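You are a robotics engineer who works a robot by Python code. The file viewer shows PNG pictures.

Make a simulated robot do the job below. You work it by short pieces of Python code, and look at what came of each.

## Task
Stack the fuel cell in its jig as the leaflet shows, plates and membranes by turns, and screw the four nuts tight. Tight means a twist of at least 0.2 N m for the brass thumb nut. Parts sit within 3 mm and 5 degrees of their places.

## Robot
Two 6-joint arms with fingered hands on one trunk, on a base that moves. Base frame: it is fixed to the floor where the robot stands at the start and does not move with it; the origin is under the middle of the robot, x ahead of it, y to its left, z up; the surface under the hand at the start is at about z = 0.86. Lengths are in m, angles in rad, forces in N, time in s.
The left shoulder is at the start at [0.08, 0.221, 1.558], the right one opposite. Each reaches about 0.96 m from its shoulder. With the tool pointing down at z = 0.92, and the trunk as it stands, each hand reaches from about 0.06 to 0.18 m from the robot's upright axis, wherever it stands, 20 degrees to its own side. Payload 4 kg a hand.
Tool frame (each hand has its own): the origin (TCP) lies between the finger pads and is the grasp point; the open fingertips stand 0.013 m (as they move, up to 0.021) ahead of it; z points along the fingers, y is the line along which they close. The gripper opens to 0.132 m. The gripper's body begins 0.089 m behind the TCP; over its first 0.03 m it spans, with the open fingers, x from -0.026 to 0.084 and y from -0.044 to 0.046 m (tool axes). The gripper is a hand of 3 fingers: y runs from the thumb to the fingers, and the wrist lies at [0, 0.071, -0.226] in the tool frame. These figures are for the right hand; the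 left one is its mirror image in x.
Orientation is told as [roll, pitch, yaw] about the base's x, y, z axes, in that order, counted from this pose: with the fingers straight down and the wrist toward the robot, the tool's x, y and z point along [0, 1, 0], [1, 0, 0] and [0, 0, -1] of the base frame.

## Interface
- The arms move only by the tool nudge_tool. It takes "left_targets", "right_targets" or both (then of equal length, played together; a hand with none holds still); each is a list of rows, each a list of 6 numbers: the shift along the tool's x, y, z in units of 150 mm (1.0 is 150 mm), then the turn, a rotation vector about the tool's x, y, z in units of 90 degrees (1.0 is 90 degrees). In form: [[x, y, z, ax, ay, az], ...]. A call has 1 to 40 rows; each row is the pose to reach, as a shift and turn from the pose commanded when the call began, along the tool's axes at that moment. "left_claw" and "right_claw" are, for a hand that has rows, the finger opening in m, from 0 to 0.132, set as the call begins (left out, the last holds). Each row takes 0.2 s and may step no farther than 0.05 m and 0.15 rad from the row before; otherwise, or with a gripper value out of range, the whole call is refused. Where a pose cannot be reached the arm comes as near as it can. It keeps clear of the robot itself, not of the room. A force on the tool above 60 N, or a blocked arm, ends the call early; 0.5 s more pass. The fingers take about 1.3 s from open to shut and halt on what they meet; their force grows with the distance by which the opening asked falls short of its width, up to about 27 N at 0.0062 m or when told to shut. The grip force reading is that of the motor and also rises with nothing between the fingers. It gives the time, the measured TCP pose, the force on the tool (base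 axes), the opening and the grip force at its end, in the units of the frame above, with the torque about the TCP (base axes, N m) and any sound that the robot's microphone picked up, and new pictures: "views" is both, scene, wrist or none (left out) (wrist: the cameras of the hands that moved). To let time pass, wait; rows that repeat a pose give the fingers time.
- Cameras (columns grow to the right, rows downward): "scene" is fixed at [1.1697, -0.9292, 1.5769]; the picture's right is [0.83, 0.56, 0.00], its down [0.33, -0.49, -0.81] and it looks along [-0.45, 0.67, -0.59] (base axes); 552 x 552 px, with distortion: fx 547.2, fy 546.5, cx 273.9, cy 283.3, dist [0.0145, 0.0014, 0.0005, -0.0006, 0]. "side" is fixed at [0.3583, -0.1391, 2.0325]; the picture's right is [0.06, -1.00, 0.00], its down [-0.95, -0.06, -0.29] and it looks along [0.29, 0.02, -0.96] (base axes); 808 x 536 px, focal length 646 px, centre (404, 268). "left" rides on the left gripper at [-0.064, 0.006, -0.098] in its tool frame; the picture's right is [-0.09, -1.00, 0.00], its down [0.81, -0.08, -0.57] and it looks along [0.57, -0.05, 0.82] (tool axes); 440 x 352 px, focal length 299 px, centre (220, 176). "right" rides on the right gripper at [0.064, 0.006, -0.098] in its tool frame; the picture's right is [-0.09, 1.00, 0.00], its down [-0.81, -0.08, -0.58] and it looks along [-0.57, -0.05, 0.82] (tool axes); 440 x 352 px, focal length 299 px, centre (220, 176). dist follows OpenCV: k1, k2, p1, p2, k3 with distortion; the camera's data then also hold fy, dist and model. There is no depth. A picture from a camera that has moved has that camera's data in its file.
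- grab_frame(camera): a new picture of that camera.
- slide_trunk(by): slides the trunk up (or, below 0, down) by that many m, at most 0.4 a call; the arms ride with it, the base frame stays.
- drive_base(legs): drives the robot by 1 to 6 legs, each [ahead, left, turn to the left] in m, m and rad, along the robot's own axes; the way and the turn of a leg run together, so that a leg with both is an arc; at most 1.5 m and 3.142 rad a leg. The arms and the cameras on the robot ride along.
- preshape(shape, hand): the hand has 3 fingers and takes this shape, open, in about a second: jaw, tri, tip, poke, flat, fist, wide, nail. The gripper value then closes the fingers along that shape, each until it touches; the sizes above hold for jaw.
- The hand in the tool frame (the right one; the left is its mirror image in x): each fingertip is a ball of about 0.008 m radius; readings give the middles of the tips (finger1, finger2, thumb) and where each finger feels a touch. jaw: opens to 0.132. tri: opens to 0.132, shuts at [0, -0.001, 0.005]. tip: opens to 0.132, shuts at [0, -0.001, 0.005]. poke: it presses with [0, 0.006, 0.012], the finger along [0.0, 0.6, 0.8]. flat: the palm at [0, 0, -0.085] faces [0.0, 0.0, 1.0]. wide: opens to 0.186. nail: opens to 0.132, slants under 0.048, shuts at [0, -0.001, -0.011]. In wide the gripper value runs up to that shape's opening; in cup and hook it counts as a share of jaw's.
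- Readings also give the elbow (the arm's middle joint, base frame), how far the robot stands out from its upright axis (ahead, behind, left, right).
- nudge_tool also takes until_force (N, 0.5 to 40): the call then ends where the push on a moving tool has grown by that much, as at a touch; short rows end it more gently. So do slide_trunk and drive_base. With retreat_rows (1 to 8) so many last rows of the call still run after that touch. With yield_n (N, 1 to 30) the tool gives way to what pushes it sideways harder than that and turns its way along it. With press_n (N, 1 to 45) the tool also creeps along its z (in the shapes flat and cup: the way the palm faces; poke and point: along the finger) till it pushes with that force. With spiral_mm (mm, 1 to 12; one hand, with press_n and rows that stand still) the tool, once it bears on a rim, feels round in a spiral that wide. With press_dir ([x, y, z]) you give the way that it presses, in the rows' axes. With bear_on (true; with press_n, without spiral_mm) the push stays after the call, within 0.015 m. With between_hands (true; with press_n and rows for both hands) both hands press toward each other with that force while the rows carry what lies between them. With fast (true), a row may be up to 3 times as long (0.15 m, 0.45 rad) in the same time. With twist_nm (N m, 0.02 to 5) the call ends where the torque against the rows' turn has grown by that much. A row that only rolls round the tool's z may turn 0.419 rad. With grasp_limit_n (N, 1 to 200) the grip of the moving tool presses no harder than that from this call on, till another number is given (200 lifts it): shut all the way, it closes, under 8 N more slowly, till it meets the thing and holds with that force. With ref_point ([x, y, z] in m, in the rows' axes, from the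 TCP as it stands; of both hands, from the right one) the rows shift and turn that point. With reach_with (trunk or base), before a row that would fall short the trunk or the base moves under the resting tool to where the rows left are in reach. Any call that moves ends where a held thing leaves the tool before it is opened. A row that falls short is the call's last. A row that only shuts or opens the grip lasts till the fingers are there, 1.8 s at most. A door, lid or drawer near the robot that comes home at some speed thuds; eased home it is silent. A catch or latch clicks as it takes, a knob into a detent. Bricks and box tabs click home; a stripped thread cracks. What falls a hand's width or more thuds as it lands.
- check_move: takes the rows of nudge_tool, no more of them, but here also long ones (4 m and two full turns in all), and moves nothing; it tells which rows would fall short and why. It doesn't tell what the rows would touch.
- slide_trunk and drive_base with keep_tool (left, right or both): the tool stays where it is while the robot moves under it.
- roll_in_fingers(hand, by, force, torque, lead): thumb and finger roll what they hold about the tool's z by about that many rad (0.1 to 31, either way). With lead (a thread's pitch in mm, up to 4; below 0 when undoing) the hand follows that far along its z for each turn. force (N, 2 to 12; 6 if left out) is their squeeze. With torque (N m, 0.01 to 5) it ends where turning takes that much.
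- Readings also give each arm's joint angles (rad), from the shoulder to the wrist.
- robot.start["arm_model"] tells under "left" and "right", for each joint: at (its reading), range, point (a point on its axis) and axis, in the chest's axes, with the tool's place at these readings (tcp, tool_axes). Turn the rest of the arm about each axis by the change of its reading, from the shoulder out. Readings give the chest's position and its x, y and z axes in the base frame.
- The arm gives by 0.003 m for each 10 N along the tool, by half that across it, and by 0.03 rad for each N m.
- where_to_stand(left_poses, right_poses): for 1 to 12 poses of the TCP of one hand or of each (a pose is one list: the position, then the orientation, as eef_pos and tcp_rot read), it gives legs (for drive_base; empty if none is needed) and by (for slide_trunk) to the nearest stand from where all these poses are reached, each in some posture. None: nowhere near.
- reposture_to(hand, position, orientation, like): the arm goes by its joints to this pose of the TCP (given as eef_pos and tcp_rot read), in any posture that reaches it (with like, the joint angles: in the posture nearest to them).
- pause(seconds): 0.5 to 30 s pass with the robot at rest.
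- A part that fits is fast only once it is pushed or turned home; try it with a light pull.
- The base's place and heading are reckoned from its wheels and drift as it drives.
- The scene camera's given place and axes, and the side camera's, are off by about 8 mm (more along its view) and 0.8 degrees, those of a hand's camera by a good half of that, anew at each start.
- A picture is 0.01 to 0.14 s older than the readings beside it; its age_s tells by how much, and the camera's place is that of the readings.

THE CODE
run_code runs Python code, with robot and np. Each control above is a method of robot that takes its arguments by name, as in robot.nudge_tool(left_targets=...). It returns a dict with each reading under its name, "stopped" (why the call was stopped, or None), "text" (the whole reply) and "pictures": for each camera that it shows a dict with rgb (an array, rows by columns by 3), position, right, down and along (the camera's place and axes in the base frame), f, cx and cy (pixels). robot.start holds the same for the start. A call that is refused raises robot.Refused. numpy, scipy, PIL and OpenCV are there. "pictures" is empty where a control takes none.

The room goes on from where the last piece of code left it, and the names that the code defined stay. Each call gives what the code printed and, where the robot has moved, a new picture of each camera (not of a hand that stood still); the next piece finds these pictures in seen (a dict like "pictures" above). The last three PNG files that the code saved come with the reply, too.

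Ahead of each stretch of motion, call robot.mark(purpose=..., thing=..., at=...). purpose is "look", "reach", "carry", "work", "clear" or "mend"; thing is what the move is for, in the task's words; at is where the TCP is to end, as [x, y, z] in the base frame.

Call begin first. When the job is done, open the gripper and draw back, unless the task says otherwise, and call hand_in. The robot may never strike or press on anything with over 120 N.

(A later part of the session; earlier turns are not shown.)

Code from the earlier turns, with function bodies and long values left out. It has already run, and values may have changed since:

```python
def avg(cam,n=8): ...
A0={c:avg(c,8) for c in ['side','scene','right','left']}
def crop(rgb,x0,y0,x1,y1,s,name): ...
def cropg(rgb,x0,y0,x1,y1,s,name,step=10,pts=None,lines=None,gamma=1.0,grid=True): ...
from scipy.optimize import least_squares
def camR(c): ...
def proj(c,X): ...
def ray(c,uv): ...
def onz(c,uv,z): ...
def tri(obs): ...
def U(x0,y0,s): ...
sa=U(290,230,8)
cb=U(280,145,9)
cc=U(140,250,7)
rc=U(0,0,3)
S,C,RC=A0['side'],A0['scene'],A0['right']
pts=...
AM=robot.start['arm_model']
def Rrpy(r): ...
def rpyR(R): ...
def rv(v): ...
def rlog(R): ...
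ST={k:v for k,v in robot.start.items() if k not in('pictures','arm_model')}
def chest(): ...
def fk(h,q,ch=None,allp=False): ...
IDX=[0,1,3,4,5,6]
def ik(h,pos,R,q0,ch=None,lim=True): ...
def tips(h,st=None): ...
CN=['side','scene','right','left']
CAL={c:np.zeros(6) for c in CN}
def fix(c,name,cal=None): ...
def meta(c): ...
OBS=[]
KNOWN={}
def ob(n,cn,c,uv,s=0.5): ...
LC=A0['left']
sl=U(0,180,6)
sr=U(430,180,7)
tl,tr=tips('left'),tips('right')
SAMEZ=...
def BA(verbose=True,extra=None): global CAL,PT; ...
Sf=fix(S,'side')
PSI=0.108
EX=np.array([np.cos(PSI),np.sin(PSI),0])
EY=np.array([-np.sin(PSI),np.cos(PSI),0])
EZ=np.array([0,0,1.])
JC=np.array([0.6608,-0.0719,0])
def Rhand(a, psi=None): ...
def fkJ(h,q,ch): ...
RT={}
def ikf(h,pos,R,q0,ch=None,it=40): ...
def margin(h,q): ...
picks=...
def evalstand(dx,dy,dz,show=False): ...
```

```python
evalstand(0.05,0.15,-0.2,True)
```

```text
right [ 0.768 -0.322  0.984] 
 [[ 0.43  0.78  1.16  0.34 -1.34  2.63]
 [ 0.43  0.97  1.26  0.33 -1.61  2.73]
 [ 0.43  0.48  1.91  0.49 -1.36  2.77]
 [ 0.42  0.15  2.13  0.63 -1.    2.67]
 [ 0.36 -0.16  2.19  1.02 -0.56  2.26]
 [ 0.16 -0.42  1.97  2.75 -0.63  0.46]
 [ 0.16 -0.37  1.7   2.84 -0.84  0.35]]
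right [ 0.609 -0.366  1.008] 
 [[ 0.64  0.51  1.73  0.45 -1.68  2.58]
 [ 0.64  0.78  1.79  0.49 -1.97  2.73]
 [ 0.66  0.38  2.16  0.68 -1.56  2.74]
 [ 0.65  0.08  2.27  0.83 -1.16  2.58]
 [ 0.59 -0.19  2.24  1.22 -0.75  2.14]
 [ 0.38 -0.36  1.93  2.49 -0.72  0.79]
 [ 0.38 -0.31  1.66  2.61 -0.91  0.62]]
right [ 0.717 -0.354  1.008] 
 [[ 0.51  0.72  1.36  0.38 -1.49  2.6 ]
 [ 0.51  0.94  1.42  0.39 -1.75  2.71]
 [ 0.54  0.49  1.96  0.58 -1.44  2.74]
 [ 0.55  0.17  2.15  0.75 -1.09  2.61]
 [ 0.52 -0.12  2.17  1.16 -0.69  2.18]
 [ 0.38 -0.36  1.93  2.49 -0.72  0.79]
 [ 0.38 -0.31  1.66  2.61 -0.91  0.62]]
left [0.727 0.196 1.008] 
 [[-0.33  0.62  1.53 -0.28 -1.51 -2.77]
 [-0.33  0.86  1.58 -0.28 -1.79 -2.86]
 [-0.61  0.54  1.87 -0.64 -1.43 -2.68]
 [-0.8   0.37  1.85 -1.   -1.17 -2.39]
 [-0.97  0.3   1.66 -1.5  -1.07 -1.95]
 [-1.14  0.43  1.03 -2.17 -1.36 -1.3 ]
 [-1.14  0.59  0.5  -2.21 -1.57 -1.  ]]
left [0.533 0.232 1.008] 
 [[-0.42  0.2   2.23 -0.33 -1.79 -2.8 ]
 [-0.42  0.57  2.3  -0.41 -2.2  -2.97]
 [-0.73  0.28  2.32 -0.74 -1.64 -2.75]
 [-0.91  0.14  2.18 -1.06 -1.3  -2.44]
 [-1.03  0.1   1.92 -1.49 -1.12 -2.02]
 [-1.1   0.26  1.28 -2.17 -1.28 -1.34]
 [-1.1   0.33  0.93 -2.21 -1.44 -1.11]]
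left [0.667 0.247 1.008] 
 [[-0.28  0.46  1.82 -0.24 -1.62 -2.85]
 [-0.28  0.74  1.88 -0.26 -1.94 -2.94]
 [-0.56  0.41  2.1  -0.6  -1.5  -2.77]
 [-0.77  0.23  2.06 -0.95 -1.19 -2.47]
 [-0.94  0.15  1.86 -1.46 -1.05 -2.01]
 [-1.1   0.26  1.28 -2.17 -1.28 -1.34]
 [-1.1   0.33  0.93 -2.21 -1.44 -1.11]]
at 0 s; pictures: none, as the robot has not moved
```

```python
def J2W(u,v,z): return JC+EX*u+EY*v+EZ*z
def W2J(p): d=np.array(p)-JC; return np.array([d@EX,d@EY,p[2]])
for k in ['p1topR','p1topL','cu1topR','cu2topR','cu2topL','m1topR','g1topR','g2topR','p1tabL','p1tabR','pinFt','pinNt','bpFR','bpFL','bpNR','rodNLt','rodFLt','rodFRt','rodNRt']: print(k,W2J(PT[k])*1000)
from scipy.interpolate import PchipInterpolator
def keys_for(p,v,far,L=0.14):
    u0,v0,z0=W2J(p); up=-0.076 if L>0.13 else -0.052
    if far: K=[(u0,v0,z0,0),(u0,v0,z0+0.04,0),(u0,v0+(v-v0)*0.08,1.075,12),(u0-0.03,v0+(v-v0)*0.35,1.10,42),(up+0.025,v0+(v-v0)*0.8,1.06,70),(up,v,0.99,81),(up,v,0.915,81)]
    else:   K=[(u0,v0,z0,0),(u0,v0,z0+0.035,0),(u0-0.02,v0+(v-v0)*0.12,1.095,10),(u0-0.05,v0+(v-v0)*0.5,1.115,32),(min(u0-0.05,up)*0.5+up*0.5,v0+(v-v0)*0.85,1.06,60),(up,v,0.99,81),(up,v,0.915,81)]
    K=np.array(K); t=np.arange(len(K)); return PchipInterpolator(t,K)(np.linspace(0,len(K)-1,3*(len(K)-1)+1))
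PK={'right':[(np.array([0.768,-0.322,0.984]),0.0,True,0.116),(np.array([0.609,-0.366,1.008]),-0.057,False,.14),(np.array([0.717,-0.354,1.008]),-0.057,False,.14)],
    'left':[(np.array([0.727,0.196,1.008]),0.0,True,.14),(np.array([0.533,0.232,1.008]),0.057,False,.14),(np.array([0.667,0.247,1.008]),0.057,False,.14)]}
def evalstand(dx,dy,dz,hd=0,show=False):
    Rz=rv([0,0,hd]); ch=(np.array([dx,dy,dz])+Rz@np.array([0.0057,0.0012,1.5577]),Rz); worst=(9,None)
    for h in PK:
        for p,v,far,L in PK[h]:
            q=np.array([0,0.4,0,1.3,0.4,-1.2,2.6]) if h=='right' else np.array([0,0.4,0,1.3,-0.4,-1.2,-2.6]); Q=[]
            for k in keys_for(p,v,far,L):
                q,e=ikf(h,J2W(*k[:3]),Rhand(np.radians(k[3])),q,ch); Q.append(q); m=margin(h,q); mm=m.min() if e<1e-3 else -1-e
                if mm<worst[0]: worst=(round(float(mm),2),h[0]+str(p[0])+'j'+str(m.argmin()))
            if show: print(h,p,'\n',np.array(Q)[::3][:,IDX].round(2))
    return worst
for hd in [0,0.25]:
  for dx in [-0.04,0,0.04]:
    for dy in [0.12,0.16,0.2]:
        print(hd,dx,dy,[evalstand(dx,dy,dz,hd) for dz in [-0.17,-0.21,-0.25]])
```

```text
p1topR [-93.8373 176.2018 996.3062]
p1topL [-94.3431 345.2629 996.2615]
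cu1topR [ 67.7985 174.9145 996.2377]
cu2topR [ 95.2747 174.8333 996.4195]
cu2topL [ 94.6901 344.4997 996.1406]
m1topR [ -83.0358 -344.3383  996.0598]
g1topR [  53.3063 -345.2503  996.3612]
g2topR [  80.4161 -344.9953  996.3497]
p1tabL [ -93.8202  330.7945 1018.1547]
p1tabR [ -94.5473  301.5964 1020.6127]
pinFt [ 68.8173  27.0388 944.1796]
pinNt [-70.2057 -26.8668 943.6597]
bpFR [  63.035  -107.3109  891.6338]
bpFL [ 63.2916 106.3239 891.7404]
bpNR [ -63.8294 -107.0566  891.6676]
rodNLt [-44.2666  90.1175 949.6605]
rodFLt [ 44.8981  90.3859 949.8188]
rodFRt [ 44.8824 -90.3407 949.7731]
rodNRt [-45.4813 -89.9962 949.7502]
0 -0.04 0.12 [(-1.03, 'l0.727j2'), (-0.13, 'r0.768j3'), (-0.1, 'r0.768j3')]
0 -0.04 0.16 [(-1.73, 'r0.768j2'), (-1.82, 'r0.768j2'), (0.05, 'l0.727j2')]
0 -0.04 0.2 [(-1.08, 'l0.727j2'), (-1.79, 'r0.768j2'), (-1.03, 'l0.727j2')]
0 0 0.12 [(-1.01, 'l0.727j2'), (-0.13, 'r0.768j3'), (-0.1, 'r0.768j3')]
0 0 0.16 [(-1.03, 'l0.727j2'), (-1.01, 'l0.727j2'), (0.03, 'l0.533j4')]
0 0 0.2 [(-1.06, 'l0.727j2'), (-1.04, 'l0.727j2'), (-1.01, 'l0.727j2')]
0 0.04 0.12 [(-0.14, 'r0.768j3'), (-0.13, 'r0.768j3'), (-0.1, 'r0.768j3')]
0 0.04 0.16 [(-1.03, 'l0.727j2'), (0.06, 'r0.768j3'), (-0.04, 'l0.533j4')]
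0 0.04 0.2 [(-1.05, 'l0.727j2'), (-1.02, 'l0.727j2'), (-0.02, 'l0.533j4')]
0.25 -0.04 0.12 [(-1.06, 'l0.727j2'), (-1.03, 'l0.727j2'), (-1.01, 'l0.727j2')]
0.25 -0.04 0.16 [(-1.1, 'l0.727j2'), (-1.05, 'l0.727j2'), (-1.03, 'l0.727j2')]
0.25 -0.04 0.2 [(-1.11, 'l0.727j2'), (-1.08, 'l0.727j2'), (-1.09, 'l0.727j2')]
0.25 0 0.12 [(-1.04, 'l0.727j2'), (-1.01, 'l0.727j2'), (0.03, 'r0.609j2')]
0.25 0 0.16 [(-1.07, 'l0.727j2'), (-1.04, 'l0.727j2'), (-1.02, 'l0.727j2')]
0.25 0 0.2 [(-1.09, 'l0.727j2'), (-1.07, 'l0.727j2'), (-1.05, 'l0.727j2')]
0.25 0.04 0.12 [(-1.02, 'l0.727j2'), (-0.01, 'r0.609j2'), (-0.05, 'r0.609j2')]
0.25 0.04 0.16 [(-1.06, 'l0.727j2'), (-1.02, 'l0.727j2'), (0.02, 'r0.609j2')]
0.25 0.04 0.2 [(-1.08, 'l0.727j2'), (-1.05, 'l0.727j2'), (-1.03, 'l0.727j2')]
at 0 s; pictures: none, as the robot has not moved
```

```python
LOG=[]
def upd(r):
    for k,v in r.items():
        if k not in('pictures','text'): ST[k]=v
    LOG.append({k:v for k,v in r.items() if k!='pictures'})
    return r
def pose(h): return np.array(ST[h+'_eef_pos'],float),Rrpy(ST[h+'_tcp_rot'])
def rows_for(h,path,base=None):
    p0,Rb=base or pose(h)
    return [list(map(float,np.r_[Rb.T@(p-p0)/0.15,rlog(Rb.T@R)/(np.pi/2)])) for p,R in path]
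def resample(dense,n=None,ds=0.035,da=0.125,ease=True):
    # dense: list of (p,R); returns rows with eased timing
    d=[0]
    for (p,R),(p2,R2) in zip(dense[:-1],dense[1:]): d.append(d[-1]+max(np.linalg.norm(p2-p)/ds,np.linalg.norm(rlog(R.T@R2))/da,1e-6))
    d=np.array(d); tot=d[-1]
    if n is None: n=int(np.ceil(tot))+(2 if ease and tot>1.5 else 0)
    n=max(n,1); w=np.ones(n)
    if ease and n>=4: w[0]=w[-1]=0.35; w[1]=w[-2]=0.75
    s=np.cumsum(w)/w.sum()*tot; out=[]
    for x in s:
        i=min(np.searchsorted(d,x-1e-9),len(d)-1); i=max(i,1); t=(x-d[i-1])/(d[i]-d[i-1])
        (p,R),(p2,R2)=dense[i-1],dense[i]; out.append((p+(p2-p)*t,R@rv(rlog(R.T@R2)*t)))
    return out
def line(a,b,n=20): return [(a[0]+(b[0]-a[0])*t,a[1]@rv(rlog(a[1].T@b[1])*t)) for t in np.linspace(0,1,n+1)]
def brief(r,hs=('left','right')):
    print('t',r['clock'],'stopped:',r['stopped'])
    for h in hs:
        p,R=pose(h); print(' ',h,'pos',p,'J',(W2J(p)*1000).round(1),'z-axis',R[:,2].round(3),'F',r.get(h+'_ft_force'),'M',r.get(h+'_moment'),'gap',r.get(h+'_finger_gap'),'grip',r.get(h+'_grip_force'),'q',r.get(h+'_joint angles'))
    known=('clock','left_','right_','trunk travel','robot x','stands out','chest')
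    for l in r['text'].split('\n'):
        if not l.startswith(known) or 'touch' in l: print('  |',l)
def go(paths,claw={},**kw):
    a={}; n=max(len(p) for p in paths.values())
    for h,p in paths.items():
        p=list(p)+[p[-1]]*(n-len(p)); a[h+'_targets']=rows_for(h,p)
        if h in claw: a[h+'_claw']=claw[h]
    r=upd(robot.nudge_tool(**a,**kw)); brief(r,list(paths)); return r
def check(paths):
    a={}; n=max(len(p) for p in paths.values())
    for h,p in paths.items(): a[h+'_targets']=rows_for(h,list(p)+[p[-1]]*(n-len(p)))
    print(robot.check_move(**a)['text'])
DX,DY,DZ=0.03,0.15,-0.22
off=np.array([DX,DY,DZ])
goal={'right':J2W(0.080,-0.256,1.075)-off,'left':J2W(0.095,0.26,1.10)-off}
FIRST={}
for h in goal:
    q0=np.array(ST[h+'_joint angles']); q0[5]=max(q0[5],-2.0)
    qg,e=ikf(h,goal[h],Rhand(0),[0,0.4,0,1.3,0.4,-1.2,2.6] if h=='right' else [0,0.4,0,1.3,-0.4,-1.2,-2.6])
    p0,Ra=pose(h)
    p1=p0+(np.array([0.005,0.018,0.085]) if h=='right' else np.array([0.005,-0.01,0.085])); R1=rv([0,-0.32,0])@Ra
    q1,e1=ikf(h,p1,R1,q0)
    print(h,q1,e1,qg,e)
    seg1=line((p0,Ra),(p1,R1))
    f1=fk(h,q1); seg2=[fk(h,q1+(qg-q1)*t) for t in np.linspace(0,1,60)]
    FIRST[h]=(seg1,seg2)
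    q=q0
    for p,R in seg1[::5]: q,e=ikf(h,p,R,q); print('   ',q.round(2))
    print(np.array([np.r_[p,R[:,2]] for p,R in seg2[::6]]))
check({h:resample(FIRST[h][0],n=5)+resample(FIRST[h][1],n=26) for h in goal})
```

```text
right [-0.0334  0.3952  0.      1.3979  0.0159 -2.1731  0.0407] 8.153161661534385e-09 [ 0.4096  0.9599  0.      1.1617  0.3248 -1.4956  2.7051] 7.390076781655163e-08
    [ 0.   0.7  0.   0.6  0.  -2.  -0. ]
    [-0.01  0.58  0.    0.9   0.01 -2.1   0.01]
    [-0.02  0.5   0.    1.1   0.01 -2.14  0.02]
    [-0.02  0.44  0.    1.26  0.01 -2.16  0.03]
    [-0.03  0.4   0.    1.4   0.02 -2.17  0.04]
[[ 0.6047 -0.2029  1.0284  0.3127  0.     -0.9499]
 [ 0.6423 -0.2438  1.0524  0.3788 -0.1555 -0.9123]
 [ 0.6699 -0.2857  1.079   0.3855 -0.3023 -0.8718]
 [ 0.6883 -0.3261  1.1066  0.3395 -0.4227 -0.8403]
 [ 0.699  -0.3626  1.1338  0.2547 -0.5019 -0.8265]
 [ 0.7045 -0.3937  1.1599  0.1504 -0.5297 -0.8348]
 [ 0.7075 -0.4185  1.1852  0.0483 -0.5017 -0.8637]
 [ 0.7109 -0.4372  1.2103 -0.0303 -0.4206 -0.9067]
 [ 0.7168 -0.4506  1.2369 -0.068  -0.2953 -0.953 ]
 [ 0.7266 -0.4606  1.2665 -0.0539 -0.14   -0.9887]]
left [ 0.3302  0.3863  0.      1.4073 -0.1436 -2.1504 -0.3864] 9.380101449253468e-06 [-0.3215  0.8377  0.      1.502  -0.2727 -1.6837 -2.8357] 1.0145250458092808e-08
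    [ 0.31  0.68  0.    0.63 -0.21 -1.98 -0.32]
    [ 0.31  0.57  0.    0.91 -0.2  -2.07 -0.36]
    [ 0.32  0.49  0.    1.11 -0.19 -2.11 -0.37]
    [ 0.32  0.43  0.    1.27 -0.17 -2.14 -0.38]
    [ 0.33  0.39  0.    1.41 -0.14 -2.15 -0.39]
[[ 0.5741  0.3893  1.027   0.3127 -0.     -0.9499]
 [ 0.6144  0.3468  1.0557  0.3712 -0.1409 -0.9178]
 [ 0.6443  0.3015  1.086   0.3724 -0.2757 -0.8862]
 [ 0.6644  0.2561  1.1165  0.3237 -0.3863 -0.8637]
 [ 0.6762  0.213   1.1465  0.2393 -0.4578 -0.8563]
 [ 0.6819  0.1741  1.1755  0.138  -0.4806 -0.866 ]
 [ 0.6841  0.1402  1.2036  0.0404 -0.4517 -0.8912]
 [ 0.6853  0.1113  1.2315 -0.0335 -0.3749 -0.9265]
 [ 0.6874  0.0866  1.2604 -0.0679 -0.26   -0.9632]
 [ 0.6917  0.0645  1.2914 -0.0527 -0.1214 -0.9912]]
left hand would fall short: row 1, 2, 3, 4, 5, 6, 7, 8, 9, 10, 11, 12, 13, 14, 15, 16, 17, 18, 19, 20, 21, 22, 23, 24, 25, 26, 27, 28, 29 (row 1: joint 5 at its end (1 is at the shoulder); short by 0.007 m and 0.017 rad; another posture of the arm reaches the last pose; with reach_with the robot looks for a place from which the rows are in reach)
right hand would fall short: row 1, 2, 3, 4, 5, 6, 7, 8, 9, 10, 11, 12, 13, 14, 15, 16, 17, 18, 19, 20, 21, 22, 23, 24, 25, 26, 27, 28, 29 (row 1: joint 5 at its end (1 is at the shoulder); short by 0.009 m and 0.035 rad; another posture of the arm reaches the last pose; with reach_with the robot looks for a place from which the rows are in reach)
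left fingertips at the last pose, as now bent (base frame): [[0.619, 0.05, 1.317], [0.622, 0.026, 1.317], [0.769, 0.054, 1.318]]
right fingertips at the last pose, as now bent (base frame): [[0.664, -0.488, 1.291], [0.661, -0.464, 1.291], [0.811, -0.459, 1.292]]
at 0 s; pictures: scene, side
```

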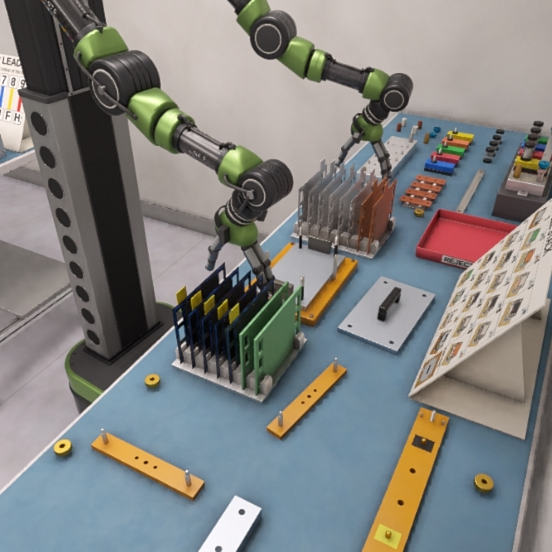

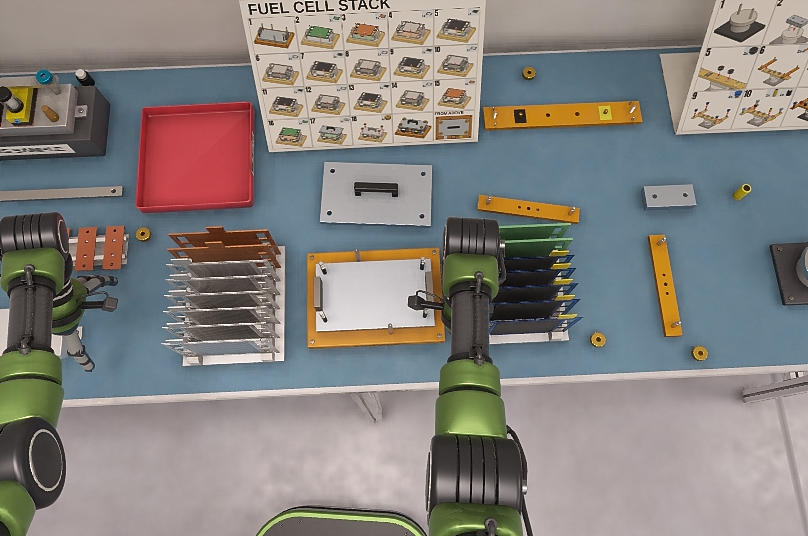

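```python
def handpts(h,p,R,gap=0.132):
    g=gap/2+0.008; sx=1 if h=='right' else -1; L=[]
    for x,sy in [(0.012,1),(-0.012,1),(0,-1)]:
        for t in np.linspace(0,1,8): L.append([x,sy*(g+(0.032-g)*t+0.012*np.sin(np.pi*t)),0.005-0.09*t,0.008+0.003*t])
    L+=[[0,0,-0.13,0.048],[sx*0.069,0.006,-0.105,0.02]]+[[0,0.071*t,-0.14-0.086*t,0.045] for t in (0.3,0.65,1)]
    L=np.array(L); return np.c_[p+L[:,:3]@R.T,L[:,3]]
def boxdist(P,lo,hi):
    Q=np.c_[(P[:,:3]-JC)@EX,(P[:,:3]-JC)@EY,P[:,2]]; d=np.maximum(np.maximum(np.array(lo)-Q,Q-np.array(hi)),0); return (np.linalg.norm(d,axis=1)-P[:,3]).min()
for h in goal:
    q0=np.array(ST[h+'_joint angles']); p0,Ra=pose(h); q=q0.copy()
    qg,e=ikf(h,goal[h],Rhand(0),[0,0.4,0,1.3,0.4,-1.2,2.6] if h=='right' else [0,0.4,0,1.3,-0.4,-1.2,-2.6])
    seg=[(p0,Ra)]; a=0
    for t in np.linspace(0,1,21)[1:]:
        p=p0+np.array([0.02*t,0.02*np.sin(t*2.0) if h=='right' else -0.02*t,0.12*t])
        while True:
            q2,e=ikf(h,p,rv([0,-a,0])@Ra,q)
            if q2[5]>max(-2.0+0.3*t,-1.9)-(0.0 if t>1 else 0) or q2[5]>min(-2.0+0.5*t,-1.88): break
            a+=0.01
        q=q2; seg.append((p,rv([0,-a,0])@Ra))
    print(h,a,q)
    dq=qg-q
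    seg2=[fk(h,q+dq*t) for t in np.linspace(0,1,60)]
    dp=seg[-1][0]-seg2[0][0]
    FIRST[h]=(seg,seg2)
    print([round(boxdist(handpts(h,*x),[-0.085,-0.345,0.86],[0.085,-0.175,0.996]),3) for x in seg[::3]+seg2[::6]])
    print([round(boxdist(handpts(h,*x),[-0.1,0.175,0.86],[0.1,0.345,1.02]),3) for x in seg[::3]+seg2[::6]])
P1={h:resample(FIRST[h][0],n=7) for h in goal}; P2={h:resample(FIRST[h][1],n=27) for h in goal}
check({h:P1[h]+P2[h] for h in goal})
```

```text
right 0.7500000000000004 [-0.0402  0.1782  0.      1.7418 -0.0013 -1.8702  0.0404]
[np.float64(0.005), np.float64(0.011), np.float64(0.021), np.float64(0.04), np.float64(0.058), np.float64(0.057), np.float64(0.054), np.float64(0.052), np.float64(0.034), np.float64(0.046), np.float64(0.069), np.float64(0.094), np.float64(0.121), np.float64(0.15), np.float64(0.181), np.float64(0.215), np.float64(0.255)]
[np.float64(0.23), np.float64(0.222), np.float64(0.219), np.float64(0.218), np.float64(0.22), np.float64(0.225), np.float64(0.232), np.float64(0.237), np.float64(0.277), np.float64(0.326), np.float64(0.367), np.float64(0.403), np.float64(0.44), np.float64(0.478), np.float64(0.518), np.float64(0.557), np.float64(0.595)]
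left 0.7500000000000004 [ 0.3704  0.1736  0.      1.7434  0.0195 -1.8707 -0.3635]
[np.float64(0.566), np.float64(0.568), np.float64(0.568), np.float64(0.568), np.float64(0.567), np.float64(0.568), np.float64(0.568), np.float64(0.569), np.float64(0.551), np.float64(0.506), np.float64(0.462), np.float64(0.427), np.float64(0.405), np.float64(0.39), np.float64(0.384), np.float64(0.387), np.float64(0.399)]
[np.float64(0.05), np.float64(0.056), np.float64(0.063), np.float64(0.071), np.float64(0.081), np.float64(0.092), np.float64(0.105), np.float64(0.109), np.float64(0.082), np.float64(0.061), np.float64(0.062), np.float64(0.086), np.float64(0.116), np.float64(0.147), np.float64(0.18), np.float64(0.216), np.float64(0.256)]
right hand would fall short: row 2, 3 (row 2: joint 5 at its end (1 is at the shoulder); short by 0.005 m and 0.14 rad; another posture of the arm reaches the last pose; with reach_with the robot looks for a place from which the rows are in reach)
left fingertips at the last pose, as now bent (base frame): [[0.619, 0.05, 1.317], [0.622, 0.026, 1.317], [0.769, 0.054, 1.318]]
right fingertips at the last pose, as now bent (base frame): [[0.664, -0.488, 1.291], [0.661, -0.464, 1.291], [0.811, -0.459, 1.292]]
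at 0 s; pictures: scene, side
```

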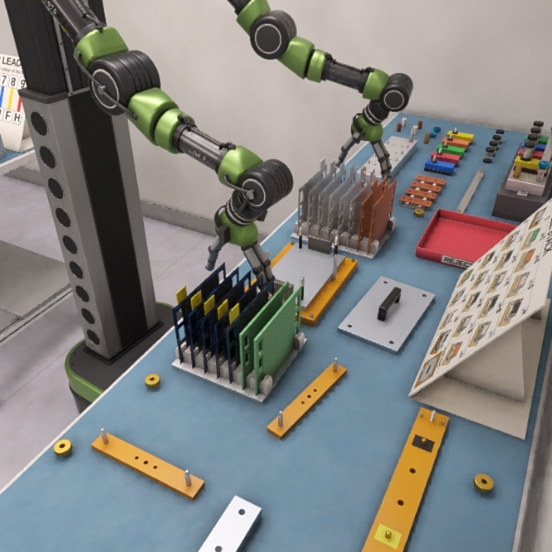

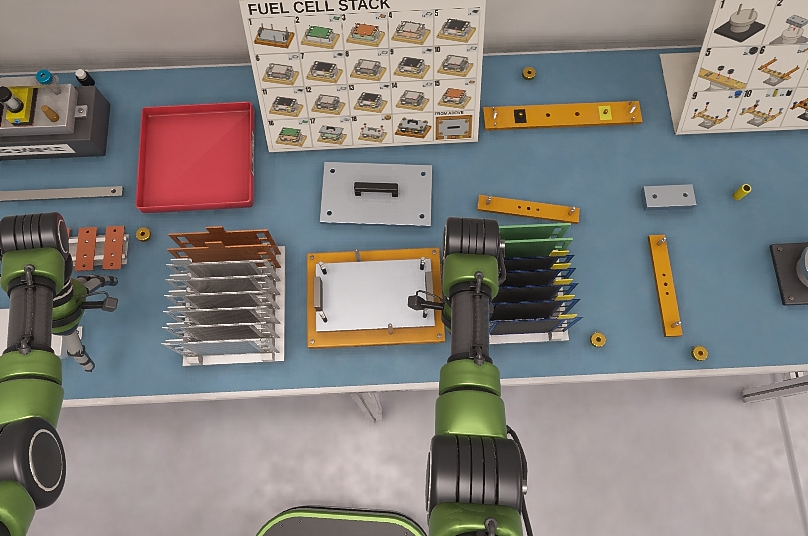

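```python
def qpath(h,path,q=None,ch=None):
    q=np.array(ST[h+'_joint angles'] if q is None else q,float); Q=[]
    for p,R in path:
        q,e=ikf(h,p,R,q,ch); Q.append(np.r_[q[IDX],e])
    return np.array(Q)
print(qpath('right',P1['right']))
for h in goal:
    q0=np.array(ST[h+'_joint angles']); p0,Ra=pose(h); q=q0.copy()
    qg,e=ikf(h,goal[h],Rhand(0),[0,0.4,0,1.3,0.4,-1.2,2.6] if h=='right' else [0,0.4,0,1.3,-0.4,-1.2,-2.6])
    seg=[(p0,Ra)]
    for t in np.linspace(0,1,21)[1:]:
        p=p0+np.array([0.03*t,0.02*np.sin(t*2.0) if h=='right' else -0.02*t,0.12*t**1.5])
        seg.append((p,rv([0,-0.75*t,0])@Ra)); q,e=ikf(h,*seg[-1],q)
    FIRST[h]=(seg,[fk(h,q+(qg-q)*t) for t in np.linspace(0,1,60)])
    print([round(float(boxdist(handpts(h,*x),[-0.085,-0.345,0.86],[0.085,-0.175,0.996])),3) for x in seg[::3]+FIRST[h][1][::6]])
P1={h:resample(FIRST[h][0],n=8) for h in goal}; P2={h:resample(FIRST[h][1],n=27) for h in goal}
print(qpath('right',P1['right']))
check({h:P1[h]+P2[h] for h in goal})
```

```text
[[ 0.0003  0.622   0.7598  0.0006 -2.026   0.0007  0.    ]
 [-0.0012  0.4994  0.9911  0.0015 -2.015   0.0024  0.    ]
 [-0.0058  0.3719  1.2167  0.003  -1.9535  0.0072  0.    ]
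 [-0.0206  0.2725  1.415   0.0053 -1.8967  0.0226  0.    ]
 [-0.0392  0.2149  1.5839  0.0041 -1.8795  0.0411  0.    ]
 [-0.0429  0.1881  1.6949  0.0004 -1.8744  0.0438  0.    ]
 [-0.0402  0.1782  1.7418 -0.0013 -1.8702  0.0404  0.    ]]
[0.005, 0.011, 0.016, 0.02, 0.035, 0.055, 0.05, 0.048, 0.034, 0.047, 0.071, 0.096, 0.123, 0.152, 0.182, 0.216, 0.255]
[0.566, 0.565, 0.564, 0.563, 0.564, 0.565, 0.566, 0.568, 0.549, 0.504, 0.46, 0.426, 0.403, 0.389, 0.383, 0.387, 0.399]
[[-0.0029  0.6456  0.7168  0.0027 -2.0203  0.0042  0.    ]
 [-0.0112  0.5529  0.9136  0.0076 -2.0335  0.0135  0.    ]
 [-0.022   0.4573  1.1221  0.0114 -2.0255  0.0256  0.    ]
 [-0.0313  0.3797  1.2959  0.0118 -2.0006  0.0353  0.    ]
 [-0.038   0.314   1.4465  0.0091 -1.9644  0.0414  0.    ]
 [-0.041   0.2573  1.5791  0.0044 -1.9195  0.043   0.    ]
 [-0.0404  0.22    1.6685  0.0005 -1.881   0.0413  0.    ]
 [-0.0393  0.204   1.7076 -0.0013 -1.8618  0.0396  0.    ]]
right hand would fall short: row 2, 3, 4, 5, 6, 7, 8, 9, 10, 11, 12, 13 (row 2: joint 5 at its end (1 is at the shoulder); short by 0.011 m and 0.105 rad; another posture of the arm reaches the last pose; with reach_with the robot looks for a place from which the rows are in reach)
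left fingertips at the last pose, as now bent (base frame): [[0.619, 0.05, 1.317], [0.622, 0.026, 1.317], [0.769, 0.054, 1.318]]
right fingertips at the last pose, as now bent (base frame): [[0.664, -0.488, 1.291], [0.661, -0.464, 1.291], [0.811, -0.459, 1.292]]
at 0 s; pictures: scene, side
```

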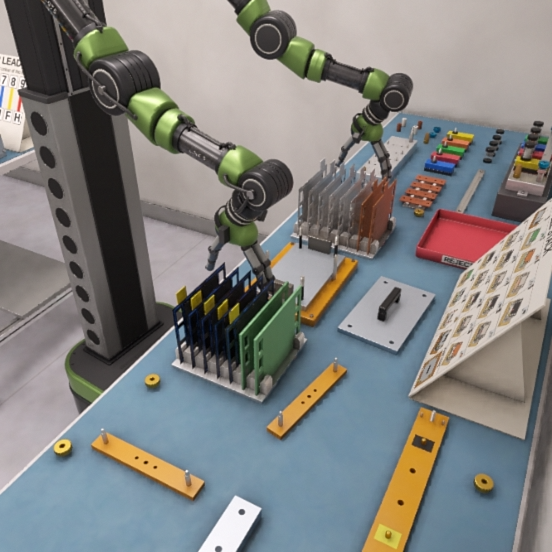

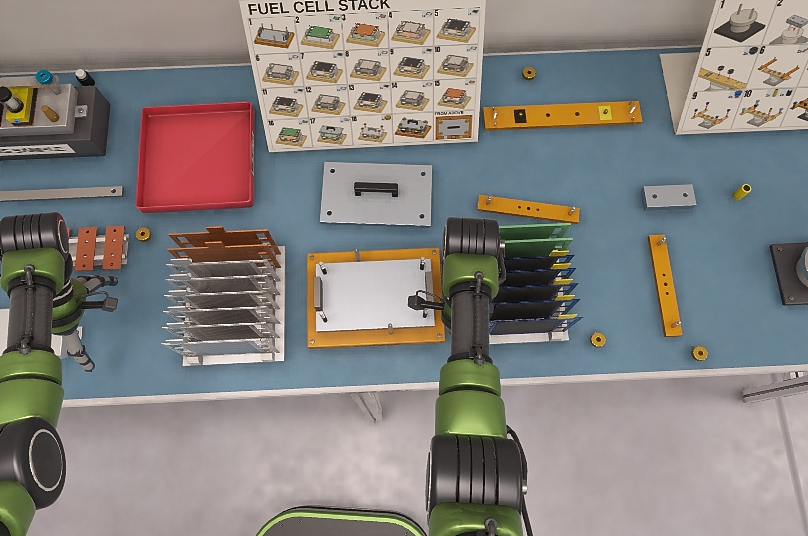

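```python
from scipy.interpolate import CubicSpline
for h in goal:
    q0=np.array(ST[h+'_joint angles']); p0,Ra=pose(h)
    qg,e=ikf(h,goal[h],Rhand(0),[0,0.4,0,1.3,0.4,-1.2,2.6] if h=='right' else [0,0.4,0,1.3,-0.4,-1.2,-2.6])
    qa=q0+np.array([-0.035,0.0,0,0.12,0,0.07,0]); qb=q0+np.array([-0.04,0.0,0,0.36,0,0.14,0])
    if h=='right': K=[q0,qa,qb,qb*0.5+qg*0.5,qg]
    else: K=[q0,qa,qb,qb*0.5+qg*0.5,qg]
    sp=PchipInterpolator([0,0.07,0.2,0.6,1],np.array(K))
    f0=fk(h,q0); dp=p0-f0[0]; dR=Ra@f0[1].T
    D=[]
    for t in np.linspace(0,1,101):
        p,R=fk(h,sp(t)); w=max(0,1-t*3); D.append((p+dp*w,rv(rlog(dR)*w)@R))
    FIRST[h]=D
    print(np.array([np.r_[x[0],boxdist(handpts(h,*x),[-0.085,-0.345,0.86],[0.085,-0.175,0.996]),boxdist(handpts(h,*x),[-0.085,-0.345,0.86],[0.03,-0.30,1.02]),boxdist(handpts(h,*x),[-0.075,-0.108,0.86],[0.075,0.108,0.95]),boxdist(handpts(h,*x),[-0.1,0.175,0.86],[0.1,0.345,1.02])] for x in D[:30:3]+D[30::10]]))
P1={h:resample(FIRST[h],n=32) for h in goal}
check(P1)
```

```text
[[ 0.5997 -0.2209  0.9434  0.0049  0.1192  0.0212  0.2302]
 [ 0.6242 -0.2102  0.9549  0.0145  0.1314  0.0131  0.2229]
 [ 0.6474 -0.202   0.9688  0.0214  0.142   0.0203  0.2193]
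 [ 0.67   -0.1993  0.9863  0.0223  0.1492  0.012   0.2227]
 [ 0.6937 -0.1974  1.0093  0.0363  0.1573  0.0264  0.2295]
 [ 0.7147 -0.1958  1.0334  0.0427  0.1673  0.044   0.2382]
 [ 0.73   -0.1947  1.0526  0.0451  0.1668  0.0586  0.2461]
 [ 0.7381 -0.1946  1.0614  0.047   0.1661  0.0651  0.2499]
 [ 0.7451 -0.1984  1.0681  0.0468  0.1631  0.0706  0.2553]
 [ 0.7529 -0.2068  1.0761  0.0459  0.1576  0.0783  0.2643]
 [ 0.7607 -0.2192  1.0852  0.0458  0.1498  0.0882  0.2767]
 [ 0.7796 -0.2814  1.1207  0.0667  0.119   0.1357  0.3421]
 [ 0.7774 -0.3513  1.1562  0.1027  0.1066  0.1951  0.4054]
 [ 0.7637 -0.4011  1.1858  0.1377  0.1253  0.2499  0.4564]
 [ 0.7511 -0.4312  1.211   0.1711  0.1579  0.2976  0.5013]
 [ 0.7405 -0.4505  1.2357  0.2065  0.1932  0.3448  0.5456]
 [ 0.7356 -0.4614  1.2626  0.2464  0.233   0.3925  0.5866]
 [ 0.7379 -0.4678  1.295   0.2894  0.2657  0.4337  0.6181]]
[[0.5691 0.3993 0.942  0.5663 0.6896 0.2963 0.0495]
 [0.5957 0.3969 0.9539 0.5607 0.6835 0.2935 0.0486]
 [0.6201 0.3964 0.9683 0.558  0.6801 0.2939 0.0528]
 [0.6415 0.4008 0.9857 0.5611 0.6823 0.3008 0.0641]
 [0.6631 0.4063 1.0074 0.5661 0.6862 0.3105 0.0796]
 [0.6824 0.4114 1.0303 0.5716 0.6905 0.3212 0.0965]
 [0.6974 0.4151 1.0506 0.5766 0.6943 0.3308 0.1115]
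 [0.7073 0.4165 1.0646 0.5793 0.6963 0.3368 0.1215]
 [0.7163 0.4126 1.0764 0.5786 0.6949 0.3396 0.1291]
 [0.7257 0.4032 1.088  0.575  0.6904 0.3401 0.135 ]
 [0.7349 0.3889 1.0994 0.569  0.6834 0.3389 0.127 ]
 [0.7576 0.3159 1.1348 0.5229 0.6448 0.3116 0.095 ]
 [0.7579 0.2319 1.1668 0.4408 0.5541 0.2712 0.0988]
 [0.745  0.1682 1.1973 0.3991 0.5005 0.27   0.1349]
 [0.7311 0.1252 1.2273 0.3845 0.4753 0.2795 0.1718]
 [0.7163 0.0921 1.2566 0.3838 0.4675 0.2959 0.209 ]
 [0.7044 0.067  1.2868 0.3948 0.4743 0.3236 0.2481]
 [0.6972 0.0468 1.32   0.4146 0.4907 0.357  0.291 ]]
every row is in reach
left fingertips at the last pose, as now bent (base frame): [[0.619, 0.05, 1.317], [0.622, 0.026, 1.317], [0.769, 0.054, 1.318]]
right fingertips at the last pose, as now bent (base frame): [[0.664, -0.488, 1.291], [0.661, -0.464, 1.291], [0.811, -0.459, 1.292]]
at 0 s; pictures: scene, side
```

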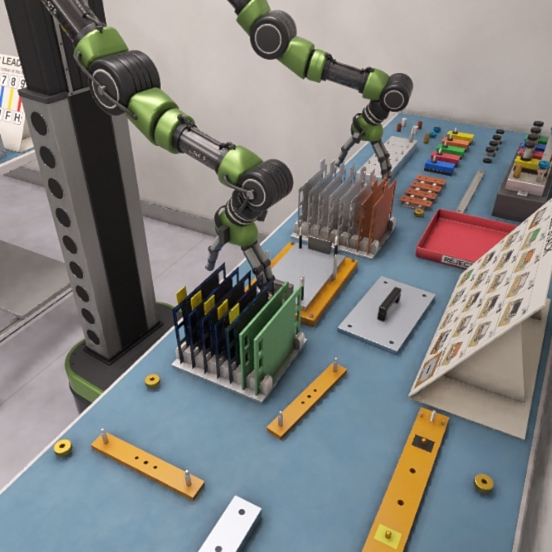

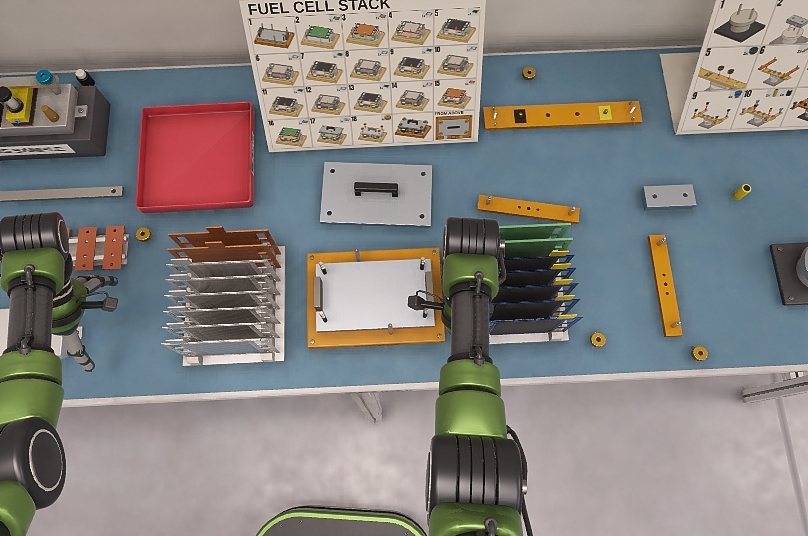

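```python
robot.mark(purpose="reach",thing="green insulating sheet in the right rack",at=[0.768,-0.322,0.984])
r=go(P1,claw={'left':0.014,'right':0.015})
print(r['text'])
```

```text
t 7.7 stopped: None
  right pos [ 0.7369 -0.4676  1.2941] J [  33.  -401.6 1294.1] z-axis [ 0.003  0.    -1.   ] F [-0.5, 0.8, 0.3] M [-0.01, -0.01, -0.03] gap 0.0142 grip 0.0 q [0.412, 0.939, 0.0, 1.213, 0.33, -1.518, 2.709]
  left pos [0.693  0.0452 1.3219] J [  44.6  112.9 1321.9] z-axis [ 0.001 -0.001 -1.   ] F [-0.1, 0.0, 0.5] M [0.02, -0.01, -0.05] gap 0.0146 grip 0.0 q [-0.325, 0.822, 0.0, 1.548, -0.276, -1.709, -2.841]
  | left joints allow a turn about the tool's z of: [0.175, -0.873]
  | right joints allow a turn about the tool's z of: [0.175, -1.222]
clock: 7.7
left_eef_pos: [0.693, 0.0452, 1.3219]
left_tcp_rot: [0.001, 0.001, -3.034]
left_ft_force: [-0.1, 0.0, 0.5]
left_moment: [0.02, -0.01, -0.05]
left_finger_gap: 0.0146
left_grip_force: 0.0
left_shape: jaw
left_fingertips: [[-0.0115, 0.014, 0.006], [0.0118, 0.0139, 0.0046], [-0.0002, -0.0162, 0.004]]
left_joint angles: [-0.325, 0.822, 0.0, 1.548, -0.276, -1.709, -2.841]
left_elbow: [0.3658, 0.1257, 1.3299]
right_eef_pos: [0.7369, -0.4676, 1.2941]
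right_tcp_rot: [0.0, 0.003, -3.028]
right_ft_force: [-0.5, 0.8, 0.3]
right_moment: [-0.01, -0.01, -0.03]
right_finger_gap: 0.0142
right_grip_force: 0.0
right_shape: jaw
right_fingertips: [[0.0119, 0.0148, 0.0064], [-0.0116, 0.0144, 0.006], [-0.0001, -0.0173, 0.0043]]
right_joint angles: [0.412, 0.939, 0.0, 1.213, 0.33, -1.518, 2.709]
right_elbow: [0.377, -0.3497, 1.3696]
left joints allow a turn about the tool's z of: [0.175, -0.873]
right joints allow a turn about the tool's z of: [0.175, -1.222]
trunk travel left (down, up): [-0.811, 0.029]
robot x, y, heading: [-0.0001, -0.0005, -0.003]
stands out: [0.797, 0.29, 0.31, 0.558]
chest position: [0.0052, -0.0014, 1.5582]
chest axes: [[1.0, 0.0, -0.0038], [0.0, 1.0, 0.0012], [0.0038, -0.0012, 1.0]]
at 8 s; pictures: scene, right, left, side
```

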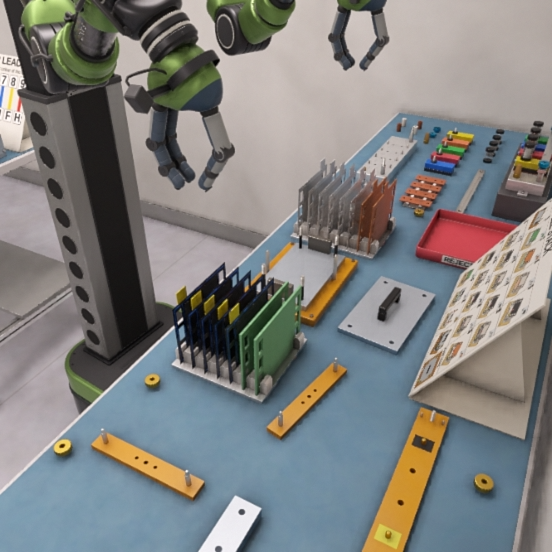

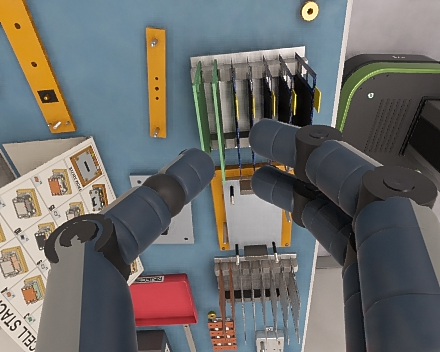

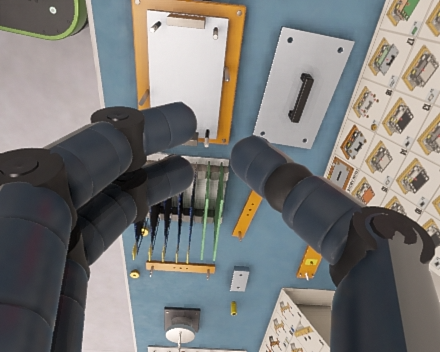

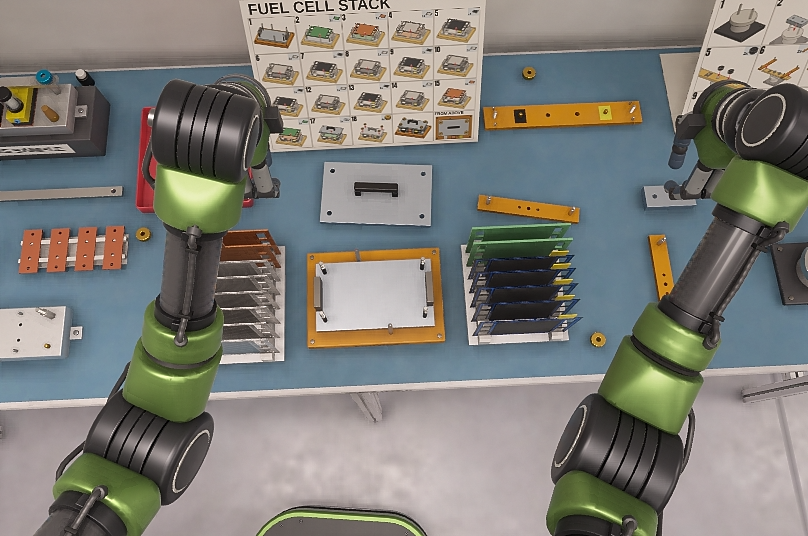

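```python
A1={c:avg(c,6) for c in ['side','scene','right','left']}; ST1=dict(ST)
cropg(A1['scene']['rgb'],105,0,265,200,6,'a.png',gamma=0.8)
cropg(A1['right']['rgb'],0,0,440,352,3,'b.png',step=20,gamma=0.8)
cropg(A1['left']['rgb'],0,0,440,352,3,'c.png',step=20,gamma=0.8)
```

```text
at 8 s; pictures: a.png, b.png, c.png
```

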